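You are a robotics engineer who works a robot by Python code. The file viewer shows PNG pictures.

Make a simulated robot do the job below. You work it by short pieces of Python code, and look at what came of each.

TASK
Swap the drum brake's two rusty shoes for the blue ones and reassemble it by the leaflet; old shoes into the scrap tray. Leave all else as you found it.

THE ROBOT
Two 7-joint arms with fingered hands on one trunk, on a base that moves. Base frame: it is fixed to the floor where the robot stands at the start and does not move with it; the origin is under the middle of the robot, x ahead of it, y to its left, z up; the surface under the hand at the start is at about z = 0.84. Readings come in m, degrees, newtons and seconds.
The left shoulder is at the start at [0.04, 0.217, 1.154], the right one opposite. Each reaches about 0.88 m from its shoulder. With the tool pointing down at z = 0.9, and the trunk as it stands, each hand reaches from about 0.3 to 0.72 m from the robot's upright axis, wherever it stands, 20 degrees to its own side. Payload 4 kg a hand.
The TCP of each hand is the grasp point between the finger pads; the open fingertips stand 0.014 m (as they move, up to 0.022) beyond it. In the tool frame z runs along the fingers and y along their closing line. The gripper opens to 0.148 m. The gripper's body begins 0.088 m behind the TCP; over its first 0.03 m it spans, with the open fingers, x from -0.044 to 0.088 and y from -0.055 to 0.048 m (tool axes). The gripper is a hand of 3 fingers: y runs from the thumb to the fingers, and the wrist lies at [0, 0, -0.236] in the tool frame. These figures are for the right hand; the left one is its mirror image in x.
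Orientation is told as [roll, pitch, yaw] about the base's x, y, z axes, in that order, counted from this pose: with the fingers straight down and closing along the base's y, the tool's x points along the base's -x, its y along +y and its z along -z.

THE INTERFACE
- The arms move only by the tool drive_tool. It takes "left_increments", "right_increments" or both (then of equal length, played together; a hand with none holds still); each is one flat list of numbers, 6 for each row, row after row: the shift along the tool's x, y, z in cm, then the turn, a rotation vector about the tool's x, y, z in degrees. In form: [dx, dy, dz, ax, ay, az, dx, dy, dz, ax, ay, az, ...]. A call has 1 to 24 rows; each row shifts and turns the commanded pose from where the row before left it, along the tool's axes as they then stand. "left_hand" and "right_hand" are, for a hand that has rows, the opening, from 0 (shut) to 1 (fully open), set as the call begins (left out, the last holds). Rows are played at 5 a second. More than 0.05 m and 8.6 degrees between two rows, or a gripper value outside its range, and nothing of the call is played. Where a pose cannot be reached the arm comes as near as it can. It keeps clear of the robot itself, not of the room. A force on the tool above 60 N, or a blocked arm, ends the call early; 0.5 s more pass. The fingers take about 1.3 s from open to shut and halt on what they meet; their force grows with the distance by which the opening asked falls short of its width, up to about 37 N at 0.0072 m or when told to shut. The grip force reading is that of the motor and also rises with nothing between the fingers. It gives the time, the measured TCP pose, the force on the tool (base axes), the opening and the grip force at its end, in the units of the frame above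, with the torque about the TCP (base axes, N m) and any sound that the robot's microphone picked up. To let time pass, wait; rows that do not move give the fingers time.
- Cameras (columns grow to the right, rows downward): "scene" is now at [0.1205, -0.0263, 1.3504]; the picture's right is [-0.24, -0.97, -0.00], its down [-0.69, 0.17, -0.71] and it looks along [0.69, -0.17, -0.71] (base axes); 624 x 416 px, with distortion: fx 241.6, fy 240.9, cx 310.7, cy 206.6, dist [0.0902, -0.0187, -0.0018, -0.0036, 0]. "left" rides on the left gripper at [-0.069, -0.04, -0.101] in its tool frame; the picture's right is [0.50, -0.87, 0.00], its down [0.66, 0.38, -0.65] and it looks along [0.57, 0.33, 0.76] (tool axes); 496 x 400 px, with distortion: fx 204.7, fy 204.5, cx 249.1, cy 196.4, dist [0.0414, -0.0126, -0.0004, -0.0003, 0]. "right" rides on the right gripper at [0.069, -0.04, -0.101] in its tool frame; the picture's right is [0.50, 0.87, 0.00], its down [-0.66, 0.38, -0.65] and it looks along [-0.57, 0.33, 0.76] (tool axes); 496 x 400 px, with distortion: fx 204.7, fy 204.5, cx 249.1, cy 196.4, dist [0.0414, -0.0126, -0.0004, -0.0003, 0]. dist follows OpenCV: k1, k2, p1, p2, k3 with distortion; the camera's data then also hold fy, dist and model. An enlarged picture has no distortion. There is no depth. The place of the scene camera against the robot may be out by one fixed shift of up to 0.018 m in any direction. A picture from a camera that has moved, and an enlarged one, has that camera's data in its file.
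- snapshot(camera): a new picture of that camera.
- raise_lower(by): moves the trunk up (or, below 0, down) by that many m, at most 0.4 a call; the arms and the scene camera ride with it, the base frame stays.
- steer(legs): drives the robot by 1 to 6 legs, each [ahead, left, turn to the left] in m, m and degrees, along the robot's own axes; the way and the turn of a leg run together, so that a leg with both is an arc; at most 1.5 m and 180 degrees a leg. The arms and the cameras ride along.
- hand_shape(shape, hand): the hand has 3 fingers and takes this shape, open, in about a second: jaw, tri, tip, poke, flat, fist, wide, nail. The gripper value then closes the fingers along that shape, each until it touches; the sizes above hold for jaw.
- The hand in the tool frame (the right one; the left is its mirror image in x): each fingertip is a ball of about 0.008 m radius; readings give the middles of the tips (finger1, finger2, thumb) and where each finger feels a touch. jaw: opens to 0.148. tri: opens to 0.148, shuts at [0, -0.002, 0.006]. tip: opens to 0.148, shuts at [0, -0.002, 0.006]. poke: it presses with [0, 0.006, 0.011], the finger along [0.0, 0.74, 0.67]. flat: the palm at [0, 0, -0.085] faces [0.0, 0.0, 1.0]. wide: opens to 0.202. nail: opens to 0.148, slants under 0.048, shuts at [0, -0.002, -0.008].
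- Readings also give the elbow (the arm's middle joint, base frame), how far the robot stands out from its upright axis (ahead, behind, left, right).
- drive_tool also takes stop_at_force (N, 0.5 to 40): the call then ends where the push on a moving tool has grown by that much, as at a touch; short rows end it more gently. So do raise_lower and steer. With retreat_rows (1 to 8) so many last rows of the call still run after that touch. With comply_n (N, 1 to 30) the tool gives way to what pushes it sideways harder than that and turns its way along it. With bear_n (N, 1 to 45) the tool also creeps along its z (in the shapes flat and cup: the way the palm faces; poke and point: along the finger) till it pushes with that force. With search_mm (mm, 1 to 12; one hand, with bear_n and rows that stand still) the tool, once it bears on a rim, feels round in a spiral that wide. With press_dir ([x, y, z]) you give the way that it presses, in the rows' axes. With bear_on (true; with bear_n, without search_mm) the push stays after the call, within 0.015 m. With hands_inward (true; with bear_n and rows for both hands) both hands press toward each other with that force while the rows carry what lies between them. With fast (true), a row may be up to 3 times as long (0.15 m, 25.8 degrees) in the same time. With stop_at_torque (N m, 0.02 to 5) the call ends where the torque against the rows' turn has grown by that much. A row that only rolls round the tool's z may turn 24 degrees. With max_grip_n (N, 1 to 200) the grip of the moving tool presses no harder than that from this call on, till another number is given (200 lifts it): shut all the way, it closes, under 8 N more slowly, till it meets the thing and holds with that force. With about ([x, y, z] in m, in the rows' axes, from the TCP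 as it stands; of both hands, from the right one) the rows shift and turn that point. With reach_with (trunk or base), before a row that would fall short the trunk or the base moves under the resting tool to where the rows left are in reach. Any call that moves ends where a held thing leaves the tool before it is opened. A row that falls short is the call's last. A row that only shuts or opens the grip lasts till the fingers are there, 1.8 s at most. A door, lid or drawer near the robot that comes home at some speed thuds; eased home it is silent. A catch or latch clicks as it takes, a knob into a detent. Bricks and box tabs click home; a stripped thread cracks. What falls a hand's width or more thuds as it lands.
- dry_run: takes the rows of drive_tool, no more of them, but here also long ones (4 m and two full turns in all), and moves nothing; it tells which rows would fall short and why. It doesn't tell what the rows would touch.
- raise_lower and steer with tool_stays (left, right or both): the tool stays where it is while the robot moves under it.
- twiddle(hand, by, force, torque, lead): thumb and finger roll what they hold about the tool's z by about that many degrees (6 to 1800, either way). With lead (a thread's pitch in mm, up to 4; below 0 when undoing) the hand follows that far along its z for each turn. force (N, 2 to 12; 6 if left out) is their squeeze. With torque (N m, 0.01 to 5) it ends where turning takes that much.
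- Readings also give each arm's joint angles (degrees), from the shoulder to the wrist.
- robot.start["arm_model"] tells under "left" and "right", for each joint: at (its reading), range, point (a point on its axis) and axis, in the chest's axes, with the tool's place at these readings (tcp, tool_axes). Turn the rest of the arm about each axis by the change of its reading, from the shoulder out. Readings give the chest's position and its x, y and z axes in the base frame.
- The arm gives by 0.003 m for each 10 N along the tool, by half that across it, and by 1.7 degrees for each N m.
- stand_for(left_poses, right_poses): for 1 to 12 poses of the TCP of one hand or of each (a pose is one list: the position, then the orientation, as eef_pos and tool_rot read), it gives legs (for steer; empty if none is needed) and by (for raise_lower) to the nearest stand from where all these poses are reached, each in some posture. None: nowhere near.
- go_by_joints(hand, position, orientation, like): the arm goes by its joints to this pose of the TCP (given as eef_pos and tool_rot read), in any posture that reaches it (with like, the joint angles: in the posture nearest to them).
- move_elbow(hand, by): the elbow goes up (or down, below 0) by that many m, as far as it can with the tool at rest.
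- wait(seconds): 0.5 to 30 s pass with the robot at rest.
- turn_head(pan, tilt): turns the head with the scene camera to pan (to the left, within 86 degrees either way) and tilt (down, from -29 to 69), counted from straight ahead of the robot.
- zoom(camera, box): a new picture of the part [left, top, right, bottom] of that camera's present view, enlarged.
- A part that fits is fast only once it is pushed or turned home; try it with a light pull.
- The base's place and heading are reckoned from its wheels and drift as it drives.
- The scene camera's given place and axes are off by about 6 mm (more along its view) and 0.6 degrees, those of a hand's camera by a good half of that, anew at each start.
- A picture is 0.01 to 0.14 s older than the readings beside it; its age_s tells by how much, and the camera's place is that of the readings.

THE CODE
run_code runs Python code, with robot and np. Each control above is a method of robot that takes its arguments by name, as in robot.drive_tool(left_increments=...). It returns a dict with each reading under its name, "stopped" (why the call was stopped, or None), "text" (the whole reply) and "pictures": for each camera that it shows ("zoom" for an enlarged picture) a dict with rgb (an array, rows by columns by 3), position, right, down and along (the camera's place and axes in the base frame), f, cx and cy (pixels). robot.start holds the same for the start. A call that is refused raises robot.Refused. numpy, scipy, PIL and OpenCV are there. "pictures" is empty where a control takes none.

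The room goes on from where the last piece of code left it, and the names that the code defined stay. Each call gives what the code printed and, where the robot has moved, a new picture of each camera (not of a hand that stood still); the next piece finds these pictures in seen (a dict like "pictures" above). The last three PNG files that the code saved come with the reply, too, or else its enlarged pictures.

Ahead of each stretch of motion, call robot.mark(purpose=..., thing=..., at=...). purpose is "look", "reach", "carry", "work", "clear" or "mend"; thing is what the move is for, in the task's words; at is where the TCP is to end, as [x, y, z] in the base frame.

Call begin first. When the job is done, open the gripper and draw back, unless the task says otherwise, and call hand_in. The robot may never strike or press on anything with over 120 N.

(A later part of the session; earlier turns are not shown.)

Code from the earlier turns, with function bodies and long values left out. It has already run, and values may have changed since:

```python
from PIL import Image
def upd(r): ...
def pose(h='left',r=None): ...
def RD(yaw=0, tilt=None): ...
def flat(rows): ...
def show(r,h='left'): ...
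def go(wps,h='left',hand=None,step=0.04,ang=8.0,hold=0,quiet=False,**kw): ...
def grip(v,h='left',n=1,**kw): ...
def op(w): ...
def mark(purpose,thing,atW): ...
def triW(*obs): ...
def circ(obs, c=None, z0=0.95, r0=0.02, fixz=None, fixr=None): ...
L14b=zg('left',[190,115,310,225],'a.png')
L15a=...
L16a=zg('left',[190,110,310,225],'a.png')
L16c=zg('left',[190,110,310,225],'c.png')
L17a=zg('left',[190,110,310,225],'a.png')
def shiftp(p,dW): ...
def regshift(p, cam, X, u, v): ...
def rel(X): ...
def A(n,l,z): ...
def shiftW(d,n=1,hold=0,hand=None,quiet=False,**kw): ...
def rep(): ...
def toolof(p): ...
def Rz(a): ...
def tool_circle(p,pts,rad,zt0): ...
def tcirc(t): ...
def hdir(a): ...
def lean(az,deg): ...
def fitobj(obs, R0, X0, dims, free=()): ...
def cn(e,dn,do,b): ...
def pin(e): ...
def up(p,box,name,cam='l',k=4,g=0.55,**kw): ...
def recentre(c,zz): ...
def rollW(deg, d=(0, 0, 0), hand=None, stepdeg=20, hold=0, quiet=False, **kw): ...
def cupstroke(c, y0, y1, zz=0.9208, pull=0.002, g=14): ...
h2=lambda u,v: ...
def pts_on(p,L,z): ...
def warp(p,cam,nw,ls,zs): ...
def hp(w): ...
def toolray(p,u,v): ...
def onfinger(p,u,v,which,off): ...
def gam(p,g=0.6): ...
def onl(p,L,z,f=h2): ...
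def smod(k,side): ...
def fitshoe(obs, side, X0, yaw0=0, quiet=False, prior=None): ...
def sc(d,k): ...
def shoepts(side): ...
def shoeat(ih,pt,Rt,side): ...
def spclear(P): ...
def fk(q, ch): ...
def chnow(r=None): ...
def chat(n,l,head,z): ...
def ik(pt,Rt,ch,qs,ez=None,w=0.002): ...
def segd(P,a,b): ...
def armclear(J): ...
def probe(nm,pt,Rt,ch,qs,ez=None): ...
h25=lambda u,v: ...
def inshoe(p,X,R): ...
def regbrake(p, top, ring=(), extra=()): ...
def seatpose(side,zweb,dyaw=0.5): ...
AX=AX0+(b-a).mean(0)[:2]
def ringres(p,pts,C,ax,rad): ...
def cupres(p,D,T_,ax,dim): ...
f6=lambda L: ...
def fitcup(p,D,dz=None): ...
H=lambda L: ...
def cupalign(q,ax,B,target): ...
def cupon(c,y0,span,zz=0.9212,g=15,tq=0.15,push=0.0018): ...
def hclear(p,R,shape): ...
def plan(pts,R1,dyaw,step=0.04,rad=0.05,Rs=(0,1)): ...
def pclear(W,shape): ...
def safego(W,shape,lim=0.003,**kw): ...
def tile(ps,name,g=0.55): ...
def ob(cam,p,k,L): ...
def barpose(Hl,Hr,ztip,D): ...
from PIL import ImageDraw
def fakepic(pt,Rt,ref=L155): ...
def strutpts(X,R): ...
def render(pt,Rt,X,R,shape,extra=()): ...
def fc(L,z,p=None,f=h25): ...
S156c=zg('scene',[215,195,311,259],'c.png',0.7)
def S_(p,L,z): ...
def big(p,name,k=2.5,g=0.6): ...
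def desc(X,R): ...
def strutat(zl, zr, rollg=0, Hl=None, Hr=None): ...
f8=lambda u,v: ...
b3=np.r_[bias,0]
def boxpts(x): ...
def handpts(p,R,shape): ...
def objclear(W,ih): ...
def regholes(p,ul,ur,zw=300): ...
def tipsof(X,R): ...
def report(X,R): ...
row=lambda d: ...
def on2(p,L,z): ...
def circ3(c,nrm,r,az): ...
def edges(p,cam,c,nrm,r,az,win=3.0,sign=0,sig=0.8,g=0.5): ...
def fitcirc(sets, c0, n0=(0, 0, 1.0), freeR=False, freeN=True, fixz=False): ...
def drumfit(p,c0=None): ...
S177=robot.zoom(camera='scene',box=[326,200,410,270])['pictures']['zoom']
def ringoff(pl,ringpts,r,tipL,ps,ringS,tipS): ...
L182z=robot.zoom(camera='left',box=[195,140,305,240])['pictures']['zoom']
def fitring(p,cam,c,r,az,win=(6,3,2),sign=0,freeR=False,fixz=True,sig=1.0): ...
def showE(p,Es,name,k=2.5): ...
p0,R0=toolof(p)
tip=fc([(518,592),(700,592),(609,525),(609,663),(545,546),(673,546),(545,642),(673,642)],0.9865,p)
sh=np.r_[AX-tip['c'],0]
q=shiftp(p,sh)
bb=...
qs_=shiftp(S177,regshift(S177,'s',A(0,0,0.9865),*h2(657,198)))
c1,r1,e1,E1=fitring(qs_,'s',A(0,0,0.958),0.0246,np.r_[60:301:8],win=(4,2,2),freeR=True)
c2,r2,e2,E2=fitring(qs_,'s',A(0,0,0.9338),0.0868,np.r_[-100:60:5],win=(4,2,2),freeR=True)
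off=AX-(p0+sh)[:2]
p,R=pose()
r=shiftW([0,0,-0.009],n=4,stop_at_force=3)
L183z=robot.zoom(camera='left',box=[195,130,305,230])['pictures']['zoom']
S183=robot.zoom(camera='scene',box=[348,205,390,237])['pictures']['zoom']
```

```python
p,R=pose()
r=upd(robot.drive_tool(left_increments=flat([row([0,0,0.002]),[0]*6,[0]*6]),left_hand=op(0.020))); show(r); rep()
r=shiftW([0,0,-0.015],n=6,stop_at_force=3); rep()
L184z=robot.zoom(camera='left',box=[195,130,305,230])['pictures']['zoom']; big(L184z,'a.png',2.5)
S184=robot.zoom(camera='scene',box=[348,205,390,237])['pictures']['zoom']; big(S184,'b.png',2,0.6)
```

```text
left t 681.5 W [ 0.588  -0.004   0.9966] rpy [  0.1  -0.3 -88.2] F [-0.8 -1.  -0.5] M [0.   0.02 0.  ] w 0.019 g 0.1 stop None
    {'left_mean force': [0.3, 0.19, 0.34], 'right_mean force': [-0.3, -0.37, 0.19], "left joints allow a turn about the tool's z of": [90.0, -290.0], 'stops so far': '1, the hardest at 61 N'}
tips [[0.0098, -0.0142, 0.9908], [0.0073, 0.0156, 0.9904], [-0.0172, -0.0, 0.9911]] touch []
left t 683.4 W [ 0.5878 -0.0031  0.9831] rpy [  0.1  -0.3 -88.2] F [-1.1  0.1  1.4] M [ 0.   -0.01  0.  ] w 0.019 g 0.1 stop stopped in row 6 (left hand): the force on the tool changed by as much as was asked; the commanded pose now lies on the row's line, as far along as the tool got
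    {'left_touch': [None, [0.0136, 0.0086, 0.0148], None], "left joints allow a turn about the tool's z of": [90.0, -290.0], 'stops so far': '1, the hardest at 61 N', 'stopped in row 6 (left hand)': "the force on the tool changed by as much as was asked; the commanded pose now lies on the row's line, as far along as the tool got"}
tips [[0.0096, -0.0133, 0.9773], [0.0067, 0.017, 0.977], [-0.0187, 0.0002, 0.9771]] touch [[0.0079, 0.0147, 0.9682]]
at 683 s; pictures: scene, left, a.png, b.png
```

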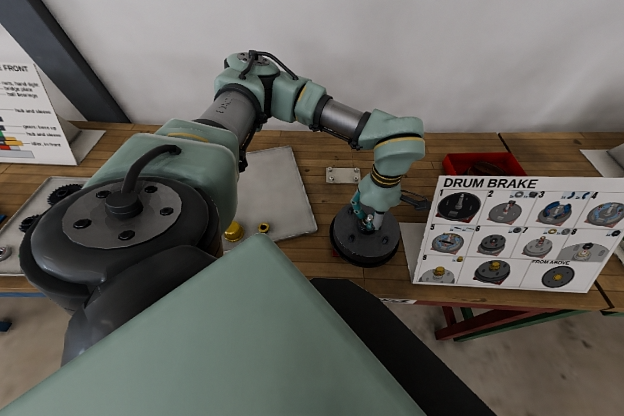

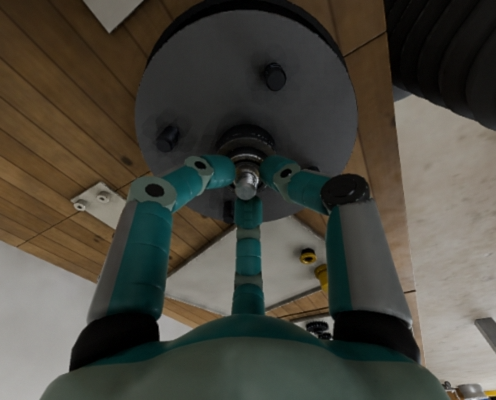

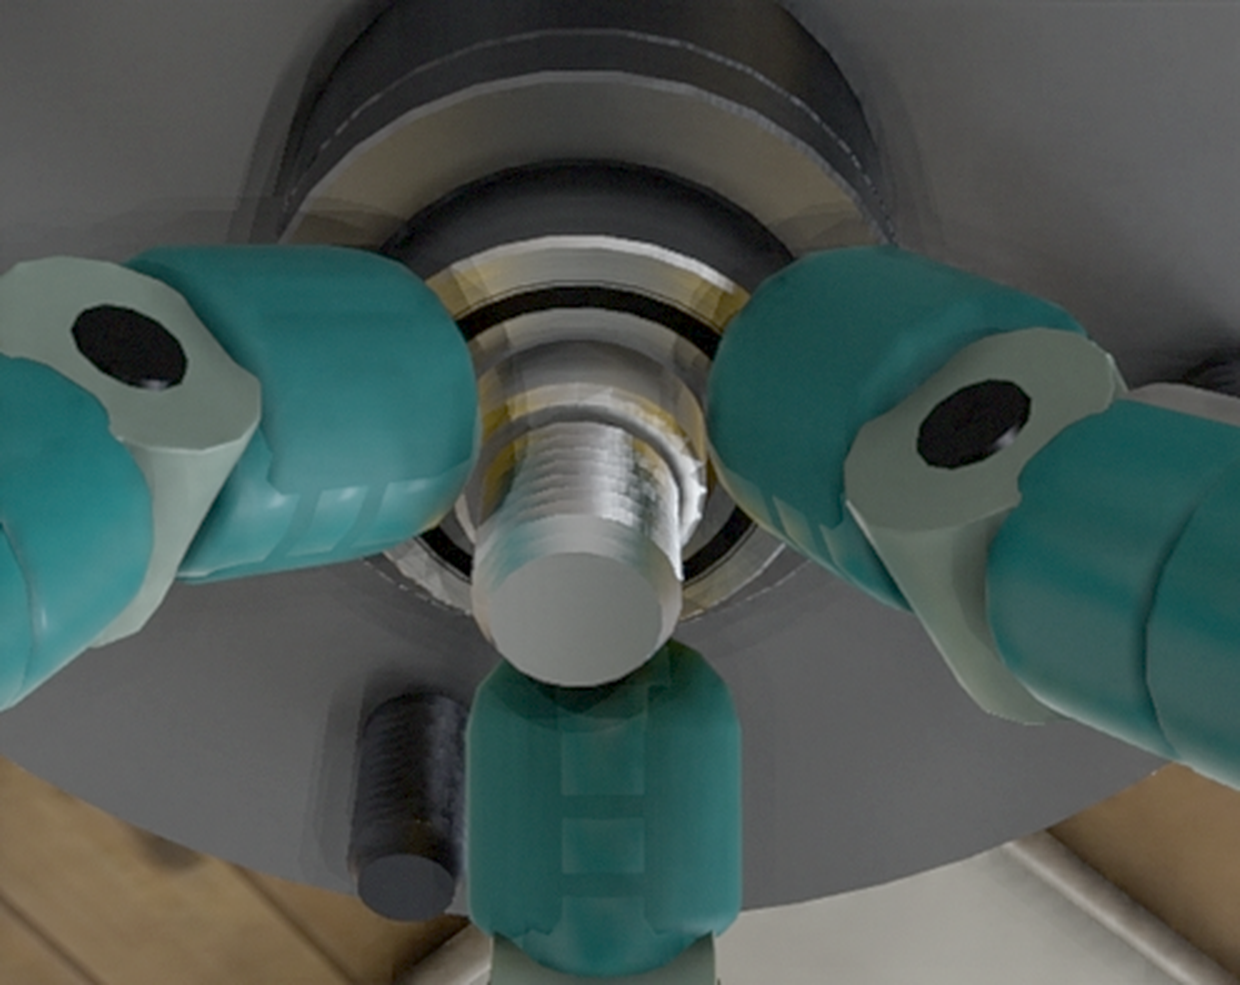

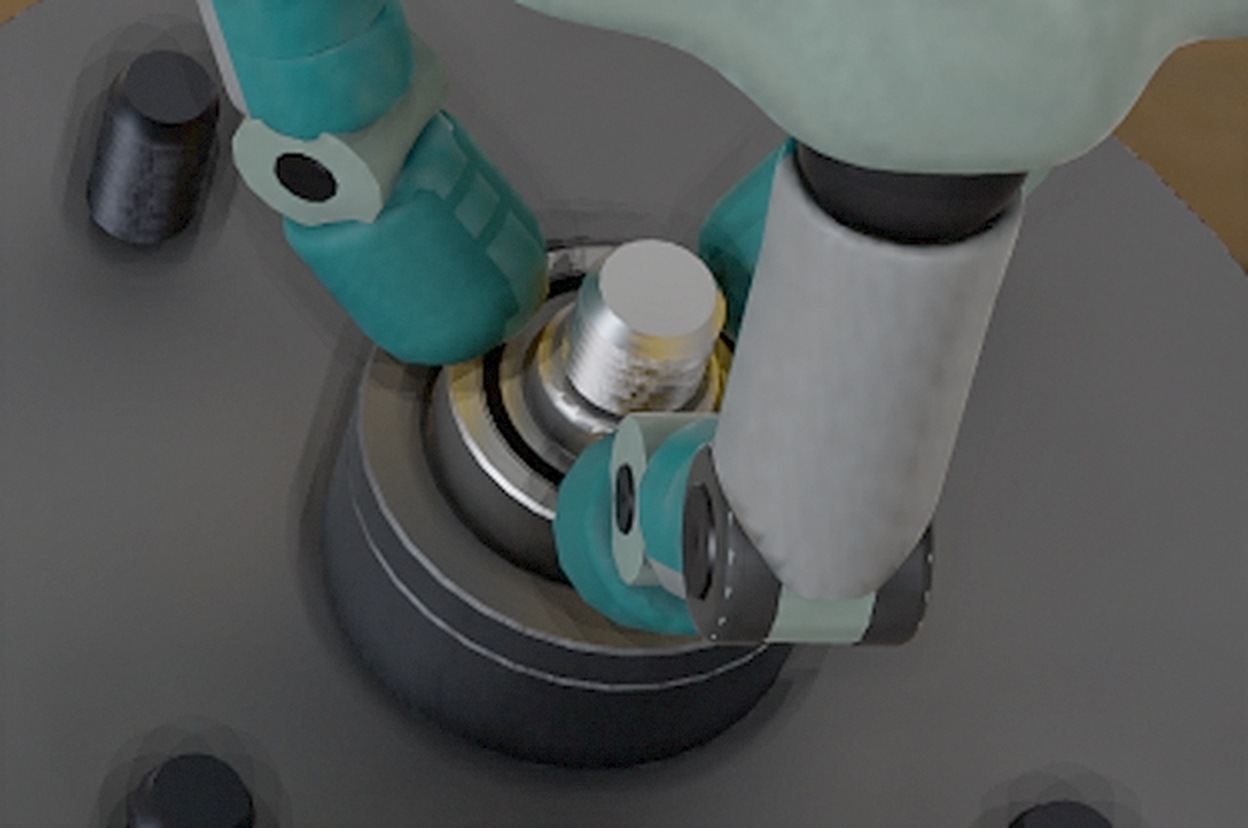

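```python
r=shiftW([0,0,-0.007],n=4,stop_at_force=12); rep()
L185z=robot.zoom(camera='left',box=[195,130,305,230])['pictures']['zoom']; big(L185z,'a.png',2.5)
def bheight(p,tipP,ringP):
    tip=fc(tipP,0.9865,p); q=shiftp(p,np.r_[AX-tip['c'],0]); return tip['r'],circ([('l',q,[h25(*uv) for uv in ringP])],c=AX,fixr=0.0143)
print('old',bheight(L16c,[(548,633),(708,633),(628,575),(628,692),(571,592),(685,592),(571,674),(685,674)],[(454,497),(782,497),(618,359),(500,400),(738,400),(500,590),(740,592)]))
print('old',bheight(L17a,[(514,770),(682,770),(598,710),(598,832),(539,727),(657,727),(539,813),(657,813)],[(412,603),(769,603),(590,461),(465,502),(716,502),(470,706),(720,708)]))
print('now',bheight(L184z,[(489,620),(672,620),(580,552),(580,687),(516,572),(645,572),(516,667),(645,667)],[(585,285),(460,320),(715,322),(435,553),(735,553)]))
```

```text
left t 685.0 W [ 0.5888 -0.0039  0.9816] rpy [  0.2  -0.3 -88.2] F [0.3 0.7 3.4] M [ 0.06 -0.04 -0.01] w 0.0193 g 0.1 stop stopped in row 4 (left hand): the force on the tool changed by as much as was asked; the commanded pose now lies on the row's line, as far along as the tool got
    {'left_touch': [[-0.0127, 0.009, 0.0148], [0.0142, 0.0084, 0.0155], None], "left joints allow a turn about the tool's z of": [90.0, -290.0], 'stops so far': '1, the hardest at 61 N', 'stopped in row 4 (left hand)': "the force on the tool changed by as much as was asked; the commanded pose now lies on the row's line, as far along as the tool got"}
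tips [[0.0106, -0.0141, 0.9758], [0.009, 0.0152, 0.9758], [-0.0177, -0.0005, 0.9755]] touch [[0.0101, -0.0123, 0.9669], [0.0087, 0.0145, 0.9661]]
old (np.float64(0.0059), {'z': np.float64(0.9683), 'r': 0.0143, 'c': array([ 0.5882, -0.0041]), 'rms': np.float64(0.62)})
old (np.float64(0.0058), {'z': np.float64(0.9676), 'r': 0.0143, 'c': array([ 0.5882, -0.0041]), 'rms': np.float64(0.52)})
now (np.float64(0.0058), {'z': np.float64(0.9678), 'r': 0.0143, 'c': array([ 0.5882, -0.0041]), 'rms': np.float64(0.17)})
at 685 s; pictures: scene, a.png
```

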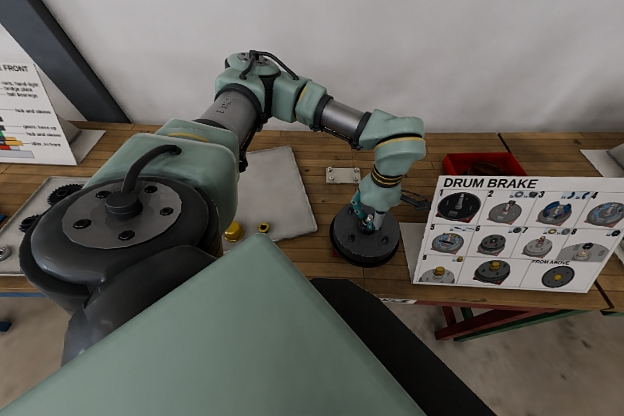

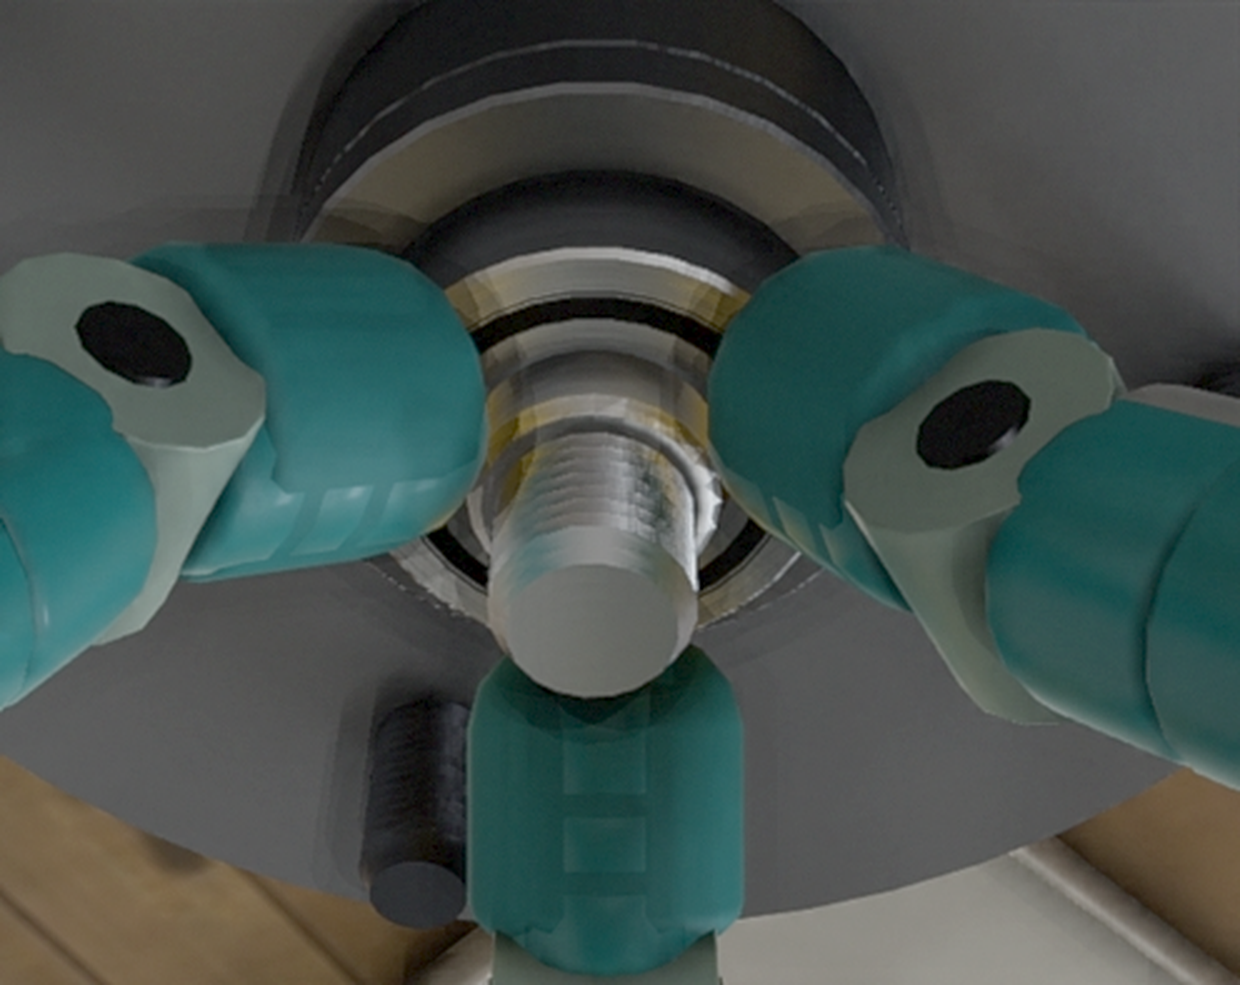

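```python
wsh=np.array([0.6130,0.2915]); hov=np.r_[wsh,0.888]
mark('reach','washer',np.r_[wsh,0.8645])
W=plan([A(0,0,1.0),A(0.002,0.008,1.022),np.array([0.605,0.20,1.0]),np.r_[wsh,0.935],hov],RD(-88),0,step=0.035,rad=0.02)
print([rel(w[0]).round(3).tolist() for w in W])
r=safego(W,'jaw',0.003,hand=op(0.042),hold=1); rep()
L186=robot.zoom(camera='left',box=[195,110,305,210])['pictures']['zoom']; big(L186,'a.png',2.5)
S186=robot.zoom(camera='scene',box=[348,205,390,237])['pictures']['zoom']; big(S186,'b.png',2,0.6)
```

```text
[[0.0, 0.001, 1.0], [0.003, 0.021, 1.02], [0.005, 0.053, 1.017], [0.008, 0.086, 1.013], [0.01, 0.118, 1.01], [0.013, 0.15, 1.006], [0.015, 0.182, 1.002], [0.018, 0.213, 0.993], [0.02, 0.24, 0.974], [0.022, 0.266, 0.956], [0.024, 0.291, 0.934], [0.025, 0.296, 0.903], [0.025, 0.296, 0.888]]
clear (array([0.0079, 0.0632]), array([0, 0]), 13)
left t 689.1 W [0.6109 0.2929 0.8883] rpy [ -0.3   0.1 -88.3] F [ 0.5 -0.5  0.4] M [-0.03 -0.    0.01] w 0.0413 g 0.0 stop None
    {"left joints allow a turn about the tool's z of": [60.0, -270.0], 'stops so far': '1, the hardest at 61 N'}
tips [[0.0377, 0.2726, 0.8831], [0.0374, 0.3236, 0.8817], [-0.0058, 0.2961, 0.8827]] touch []
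at 689 s; pictures: scene, left, a.png, b.png
```

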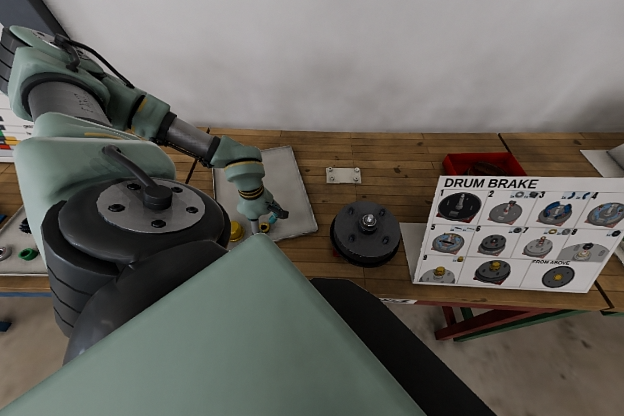

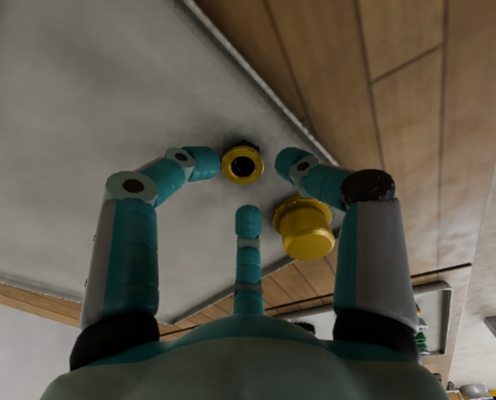

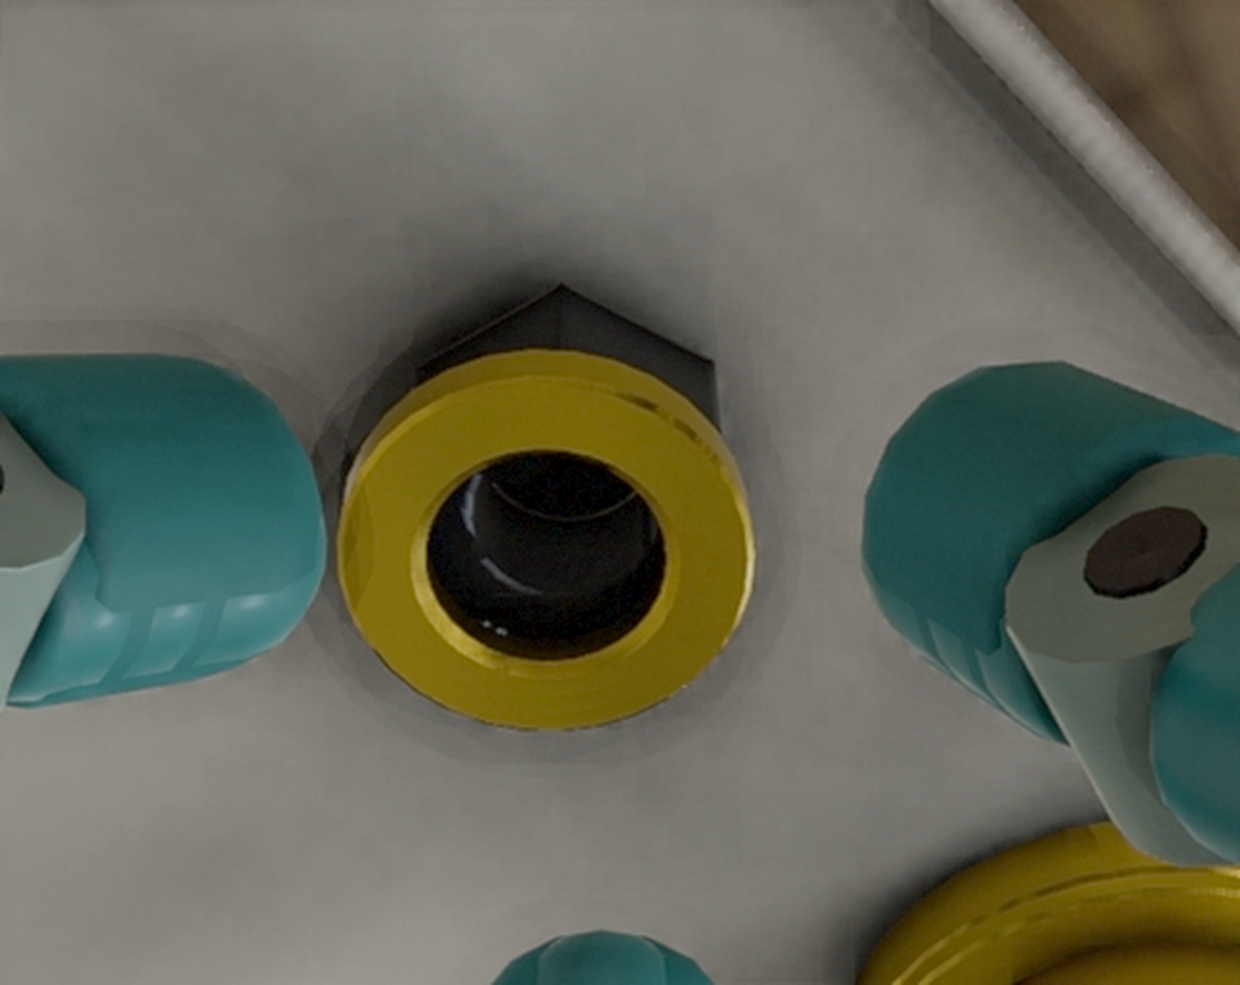

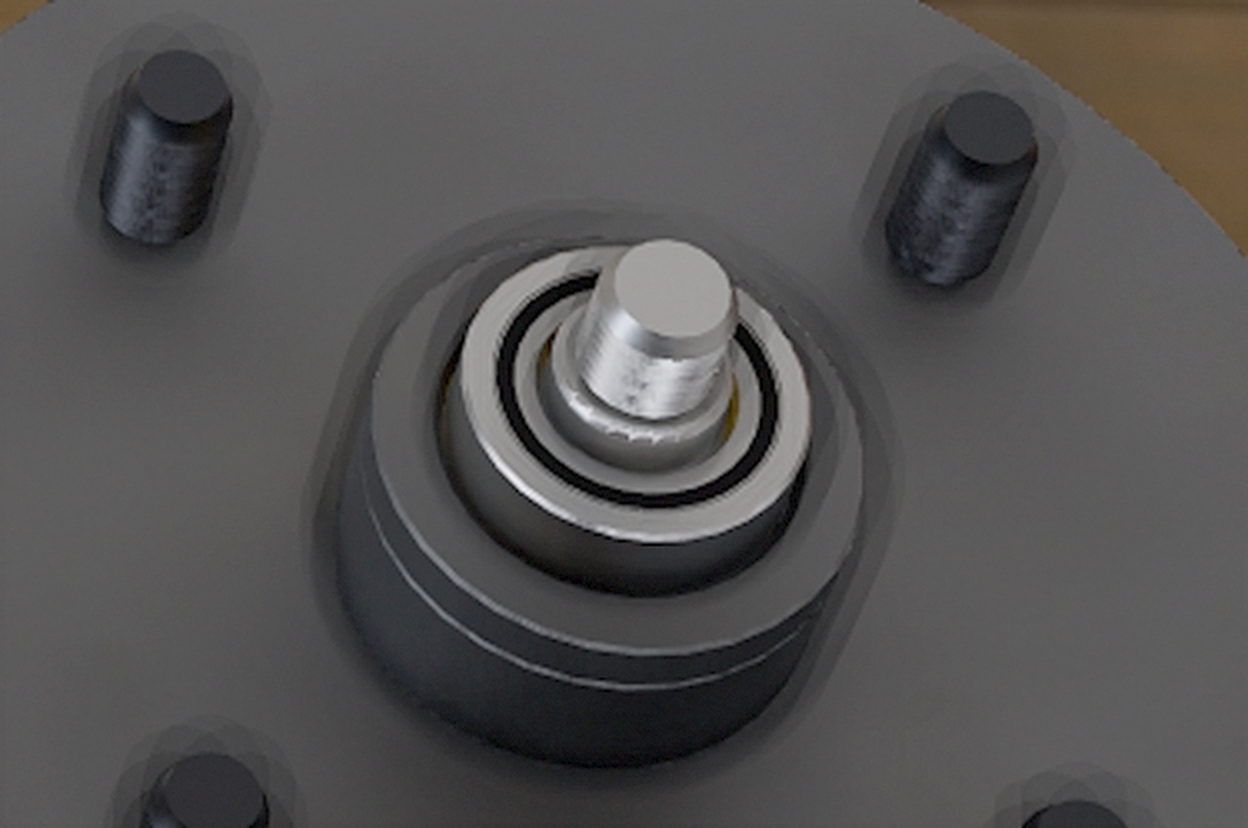

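```python
p0,R0=toolof(L186); print(p0)
wo=[(338,550),(755,555),(547,374),(547,731),(400,425),(694,427),(400,678),(694,680)]
for z in (0.858,0.860,0.862): c=fc(wo,z,L186); print(z,c['r'],(c['c']-p0[:2])*1000,c['rms'])
for z in (0.854,0.856,0.858): c=fc([(547,348),(460,362),(635,365),(400,398),(694,402)],z,L186); print('lower edge',z,c['r'],(c['c']-p0[:2])*1000,c['rms'])
print('bore',fc([(427,550),(666,555),(547,659),(463,625),(630,628)],0.859,L186))
N=onl(L186,[(562,285),(714,362),(420,370)],0.8435,h25); print(N,np.linalg.norm(N[0]-N[1]),np.linalg.norm(N[0]-N[2]))
nc=N[1]+N[2]-N[0]; print('nut centre',nc,(nc-p0)*1000,'corner az',np.degrees(np.arctan2(*(N[0]-nc)[[1,0]])))
for nm,p_ in (('L15a',L15a),('L16a',L16a),('L14b',L14b)): print(nm,toolof(p_)[0])
print('tri',triW(('s',shiftp(S156c,-b3),314,211),('l',L186,*h25(547,557))))
```

```text
[0.6108 0.2928 0.8873]
0.858 0.0163 [ 3.7394 -0.2774] 0.04
0.86 0.016 [ 3.0904 -1.3631] 0.04
0.862 0.0158 [ 2.4413 -2.4488] 0.04
lower edge 0.854 0.0166 [ 3.8632 -0.1578] 0.03
lower edge 0.856 0.0163 [ 3.2311 -1.2141] 0.03
lower edge 0.858 0.0161 [ 2.5989 -2.2703] 0.03
bore {'z': 0.859, 'r': np.float64(0.0092), 'c': array([0.614 , 0.2916]), 'rms': np.float64(0.1)}
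[[0.6056 0.2787 0.8435]
 [0.598  0.2902 0.8435]
 [0.6192 0.2795 0.8435]] 0.013835014421858043 0.01364331247971135
nut centre [0.6117 0.2911 0.8435] [  0.8587  -1.7163 -43.8046] corner az -115.93774677852906
L15a [0.6179 0.2852 0.8896]
L16a [0.621  0.2843 0.8642]
L14b [ 0.5884 -0.0089  0.9776]
tri (array([0.6142, 0.2916, 0.8595]), array([0.6, 0.6]))
at 689 s; pictures: none, as the robot has not moved
```

```python
p,R=pose()
W=[(p+np.array([0.0031,-0.0013,0])*min(1,t*1.6)+[0,0,-0.024*t],Rz(30*min(1,t*1.25))@R,0.02) for t in (0.2,0.4,0.6,0.8,1.0)]
r=go(W,ang=8.55,hold=1,stop_at_force=3); rep()
if not r['stopped']:
    L187a=robot.zoom(camera='left',box=[195,135,305,235])['pictures']['zoom']; big(L187a,'c.png',2)
    r=grip(0.0,n=2,max_grip_n=4); rep()
    r=grip(0.0,n=2,max_grip_n=12); rep()
    mark('carry','washer',A(0,0,0.977))
    r=shiftW([0,0,0.02],n=2,hold=1); rep()
    L187=robot.zoom(camera='left',box=[195,120,305,220])['pictures']['zoom']; big(L187,'a.png',2.5)
```

```text
left t 690.7 W [0.6143 0.2918 0.8644] rpy [ -0.1   0.2 -57.8] F [ 0.3  0.5 -0.2] M [ 0.02 -0.   -0.04] w 0.0413 g 0.0 stop None
    {"left joints allow a turn about the tool's z of": [100.0, -240.0], 'stops so far': '1, the hardest at 61 N'}
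tips [[0.0514, 0.2825, 0.8592], [0.0252, 0.3263, 0.8579], [0.0019, 0.2807, 0.8587]] touch []
left t 691.8 W [0.6144 0.2918 0.8645] rpy [ -0.2   0.2 -57.9] F [ 0.6  0.1 -0.1] M [ 0.01 -0.04  0.02] w 0.0297 g 4.3 stop None
    {'left_mean force': [0.09, 0.45, 0.16], 'left_touch': [[-0.0128, 0.0079, 0.0056], [0.0139, 0.0078, 0.0057], [0.0006, -0.0159, 0.0045]], 'right_mean force': [-0.01, 0.13, 0.12], "left joints allow a turn about the tool's z of": [100.0, -240.0], 'stops so far': '1, the hardest at 61 N'}
tips [[0.0448, 0.2855, 0.8581], [0.0247, 0.3181, 0.8579], [0.0073, 0.2844, 0.8592]] touch [[0.0397, 0.2892, 0.8588], [0.0254, 0.3117, 0.8588], [0.0124, 0.2879, 0.8601]]
left t 692.5 W [0.6142 0.2919 0.8646] rpy [ -0.2   0.2 -57.9] F [ 0.6 -0.1  0.6] M [-0.02  0.01  0.  ] w 0.0288 g 11.8 stop None
    {'left_mean force': [-0.14, 0.32, -0.44], 'left_touch': [[-0.0126, 0.0074, 0.0063], [0.0139, 0.008, 0.0048], [0.0003, -0.0154, 0.0057]], 'right_mean force': [-0.53, -0.01, 0.29], "left joints allow a turn about the tool's z of": [100.0, -240.0], 'stops so far': '1, the hardest at 61 N'}
tips [[0.0434, 0.2861, 0.8582], [0.0254, 0.3175, 0.8599], [0.0081, 0.2852, 0.8593]] touch [[0.039, 0.2892, 0.8582], [0.0254, 0.312, 0.8598], [0.0128, 0.288, 0.859]]
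left t 693.4 W [0.6152 0.2912 0.8852] rpy [ -0.2   0.2 -57.9] F [-0.4  0.2 -0.4] M [-0.01 -0.02  0.03] w 0.0288 g 11.9 stop None
    {'left_touch': [[-0.0122, 0.007, 0.0062], [0.0144, 0.0081, 0.0044], [0.0002, -0.0167, 0.0051]], "left joints allow a turn about the tool's z of": [90.0, -240.0], 'stops so far': '1, the hardest at 61 N'}
tips [[0.0444, 0.2854, 0.8788], [0.0263, 0.3168, 0.8805], [0.009, 0.2845, 0.8799]] touch [[0.0394, 0.2887, 0.8789], [0.0262, 0.3118, 0.8808], [0.0127, 0.2866, 0.8802]]
at 693 s; pictures: scene, left, c.png, a.png
```

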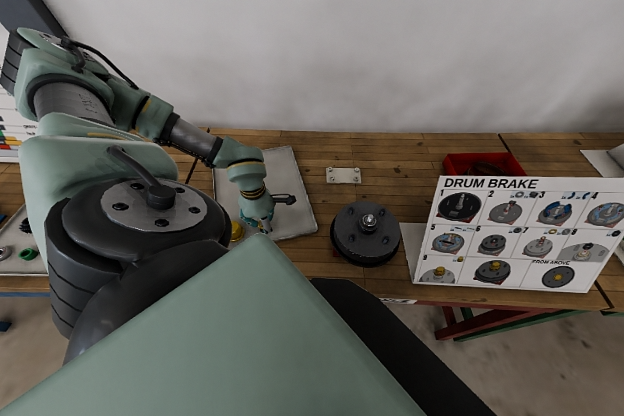

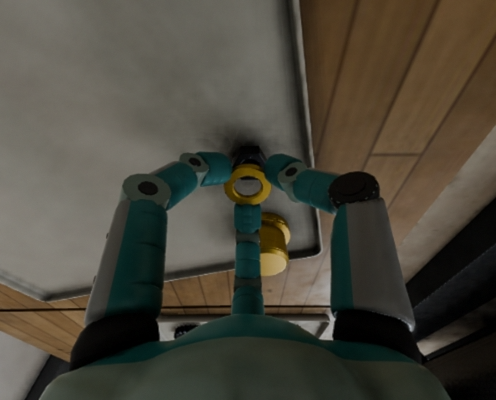

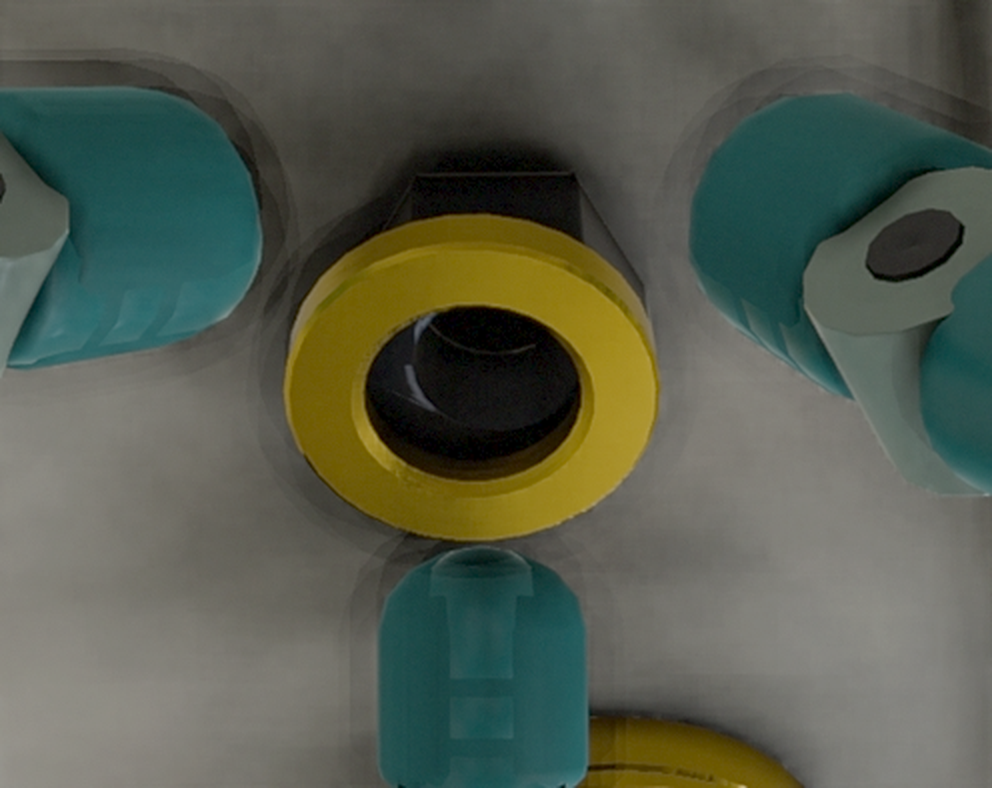

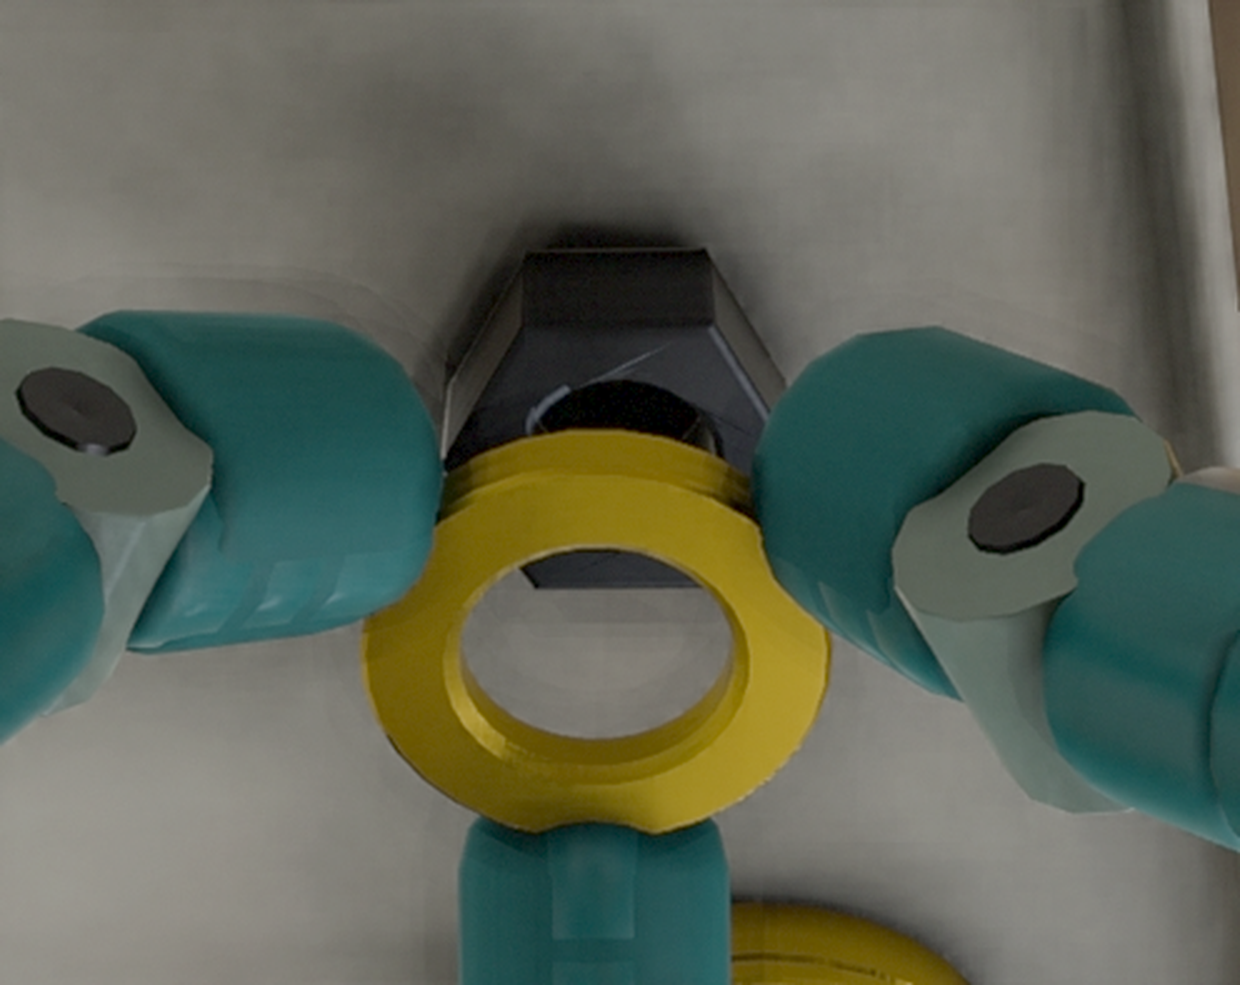

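```python
Nb=onl(L187,[(526,252),(707,248)],0.8435,h25); print(Nb,np.linalg.norm(Nb[0]-Nb[1]))
for z in (0.855,0.856,0.857):
    Nt=onl(L187,[(521,325),(714,323),(537,588)],z,h25); print(z,Nt[:,:2].round(4).tolist(),np.linalg.norm(Nt[0]-Nt[1]).round(4),np.linalg.norm(Nt[0]-Nt[2]).round(4),(Nt[1]+Nt[2])/2)
p,R=pose()
top=A(0,0,0.9975)
W=plan([p+[0,-0.008,0.055],np.array([0.596,0.11,1.022]),A(0,0.004,1.02),top],RD(-58),0,step=0.03,rad=0.02)
print([rel(w[0]).round(3).tolist() for w in W])
r=safego(W,'jaw',0.004,hold=2); rep()
L188=robot.zoom(camera='left',box=[205,135,295,215])['pictures']['zoom']; big(L188,'a.png',2.5)
S188=robot.zoom(camera='scene',box=[350,203,390,233])['pictures']['zoom']; big(S188,'b.png',2,0.6)
```

```text
[[0.6204 0.2782 0.8435]
 [0.6062 0.2775 0.8435]] 0.014249853828153131
0.855 [[0.6206, 0.2784], [0.6062, 0.2778], [0.6191, 0.3024]] 0.0144 0.0241 [0.6127 0.2901 0.855 ]
0.856 [[0.6205, 0.2778], [0.6063, 0.2773], [0.6191, 0.3017]] 0.0143 0.0239 [0.6127 0.2895 0.856 ]
0.857 [[0.6205, 0.2773], [0.6064, 0.2767], [0.6191, 0.301]] 0.0142 0.0237 [0.6127 0.2888 0.857 ]
[[0.027, 0.293, 0.901], [0.027, 0.288, 0.929], [0.025, 0.269, 0.949], [0.022, 0.243, 0.961], [0.019, 0.217, 0.973], [0.016, 0.192, 0.985], [0.014, 0.166, 0.998], [0.011, 0.14, 1.01], [0.008, 0.114, 1.02], [0.006, 0.086, 1.022], [0.004, 0.057, 1.021], [0.002, 0.028, 1.02], [0.0, 0.004, 1.01], [0.0, 0.0, 0.998]]
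clear (array([0.0093, 0.0295]), array([13, 13]), 14)
left t 696.7 W [ 0.5879 -0.0045  0.9988] rpy [ -0.2   0.4 -57.9] F [ 0.2 -0.5  0.2] M [-0.01  0.01  0.02] w 0.0285 g 11.8 stop None
    {'left_mean force': [0.21, -0.29, -0.63], 'left_touch': [[-0.0131, 0.0081, 0.0049], [0.0143, 0.0087, 0.0051], [0.0014, -0.0165, 0.0051]], 'right_mean force': [-0.58, 0.18, -0.02], "left joints allow a turn about the tool's z of": [120.0, -260.0], 'stops so far': '1, the hardest at 61 N'}
tips [[0.0179, -0.0103, 0.9926], [-0.001, 0.0211, 0.9942], [-0.0182, -0.0112, 0.9935]] touch [[0.0135, -0.0072, 0.9938], [-0.0006, 0.0163, 0.9938], [-0.015, -0.008, 0.9938]]
at 697 s; pictures: scene, left, a.png, b.png
```

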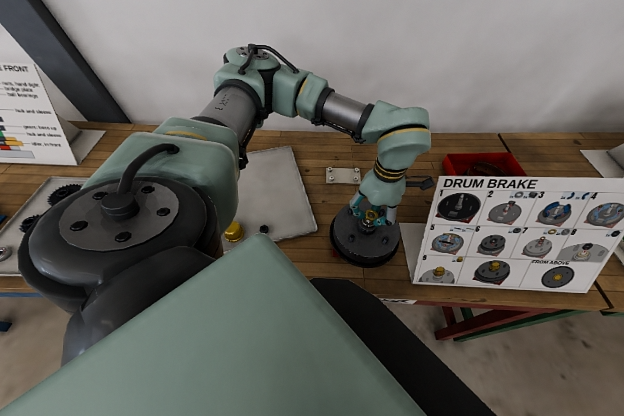

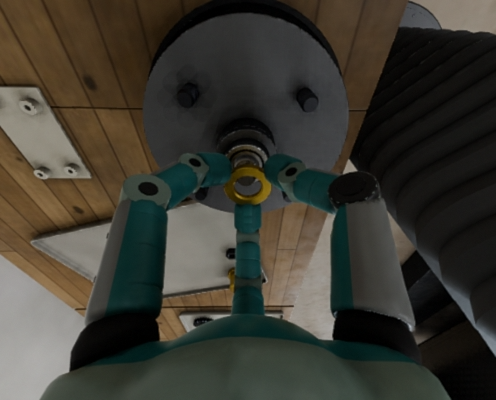

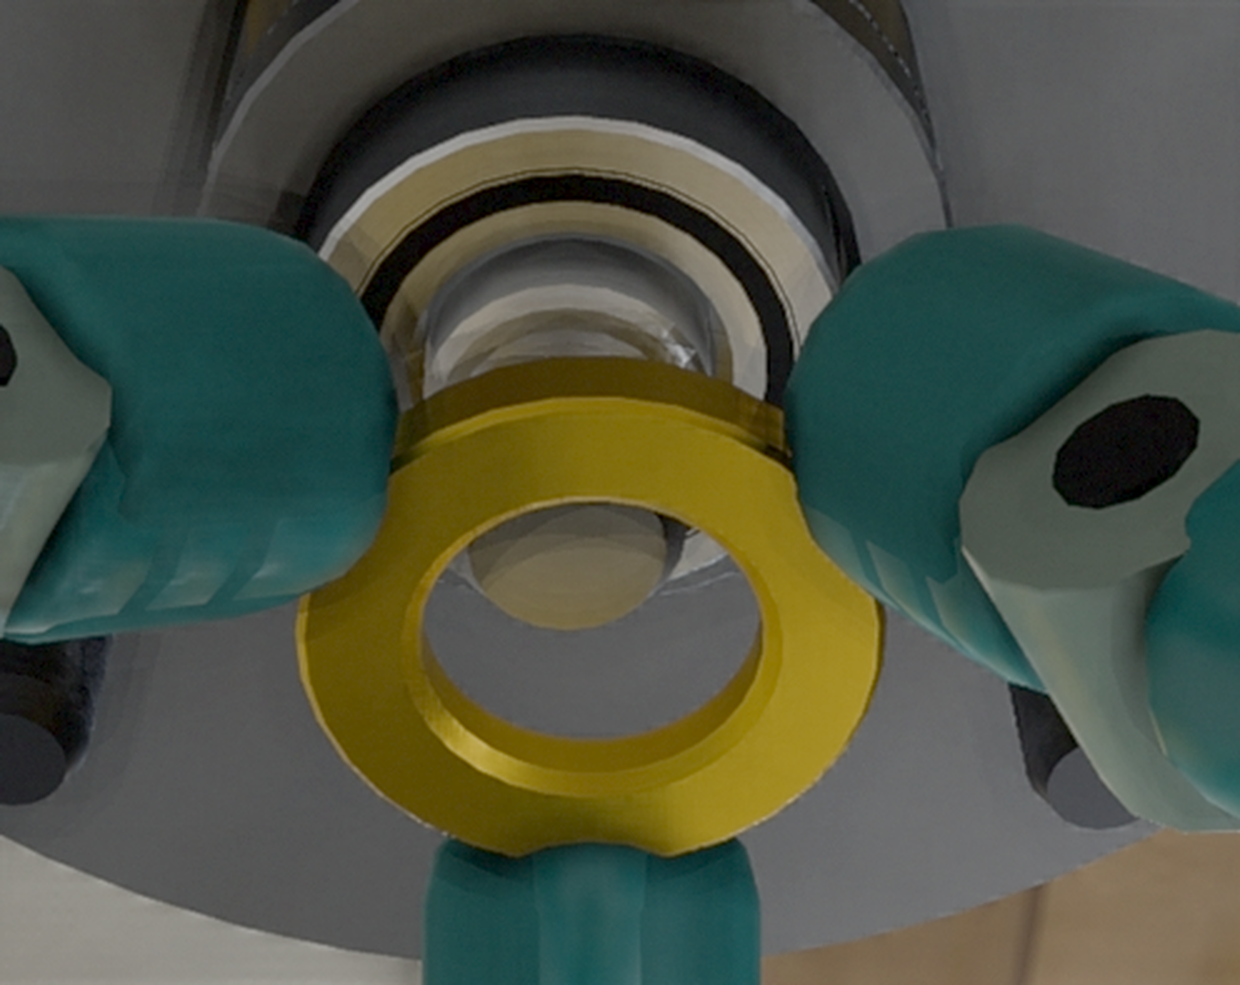

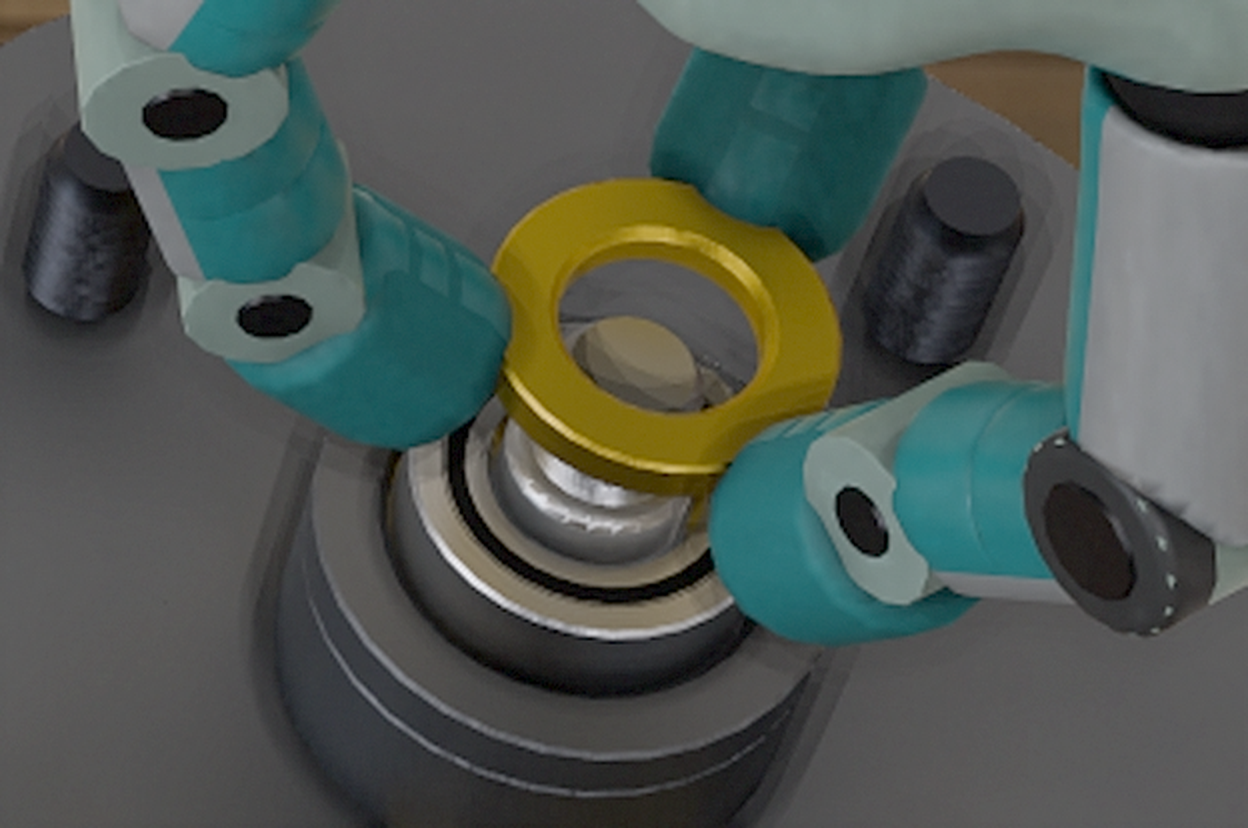

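```python
TIP=A(0,0,0.9865)
def both(pl,tipL,ringL,ps,tipS,ringS,r0,z0):
    ql=shiftp(pl,regshift(pl,'l',TIP,*h25(*tipL))); qs=shiftp(ps,regshift(ps,'s',TIP,*h2(*tipS)))
    c=circ([('l',ql,[h25(*uv) for uv in ringL]),('s',qs,[h2(*uv) for uv in ringS])],z0=z0,r0=r0); print(c,'need',((AX-c['c'])*1000).round(1)); return c,ql
c,ql=both(L188,(568,551),[(296,635),(885,635),(592,396),(350,770),(835,770),(440,838),(745,838),(430,437),(760,440)],S188,(637,366),[(493,275),(635,179),(540,208),(842,350),(810,260),(545,420),(660,472),(825,415)],0.016,0.994)
print(rel(toolof(ql)[0]))
```

```text
{'z': np.float64(0.9961), 'r': np.float64(0.016), 'c': array([ 0.5867, -0.0045]), 'rms': np.float64(0.22)} need [1.5 0.4]
[-0.0009 -0.0003  0.9976]
at 697 s; pictures: none, as the robot has not moved
```

```python
p,R=pose()
r=upd(robot.drive_tool(left_increments=flat([row([0.0015,0.0004,-0.002])]+[row([0,0,-0.004])]*3+[row([0,0,-0.0025])]*5+[[0]*6]),stop_at_force=3)); show(r); rep()
L189=robot.zoom(camera='left',box=[205,145,295,225])['pictures']['zoom']; big(L189,'a.png',2.5)
S189=robot.zoom(camera='scene',box=[350,205,390,235])['pictures']['zoom']; big(S189,'b.png',2,0.6)
```

```text
left t 699.0 W [ 0.5889 -0.0045  0.9787] rpy [ -0.2   0.2 -58. ] F [0.1 0.8 0. ] M [-0.02  0.   -0.02] w 0.0284 g 12.0 stop stopped in row 9 (left hand): the force on the tool changed by as much as was asked; the commanded pose now lies on the row's line, as far along as the tool got
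    {'left_touch': [[-0.0137, 0.0074, 0.0055], [0.0157, 0.0081, 0.0052], [0.0006, -0.0154, 0.0048]], "left joints allow a turn about the tool's z of": [120.0, -260.0], 'stops so far': '1, the hardest at 61 N', 'stopped in row 9 (left hand)': "the force on the tool changed by as much as was asked; the commanded pose now lies on the row's line, as far along as the tool got"}
tips [[0.0179, -0.0091, 0.9735], [-0.0009, 0.0207, 0.9732], [-0.0166, -0.0109, 0.9736]] touch [[0.0142, -0.0082, 0.9731], [-0.0008, 0.0172, 0.9735], [-0.0127, -0.0081, 0.974]]
at 699 s; pictures: scene, left, a.png, b.png
```

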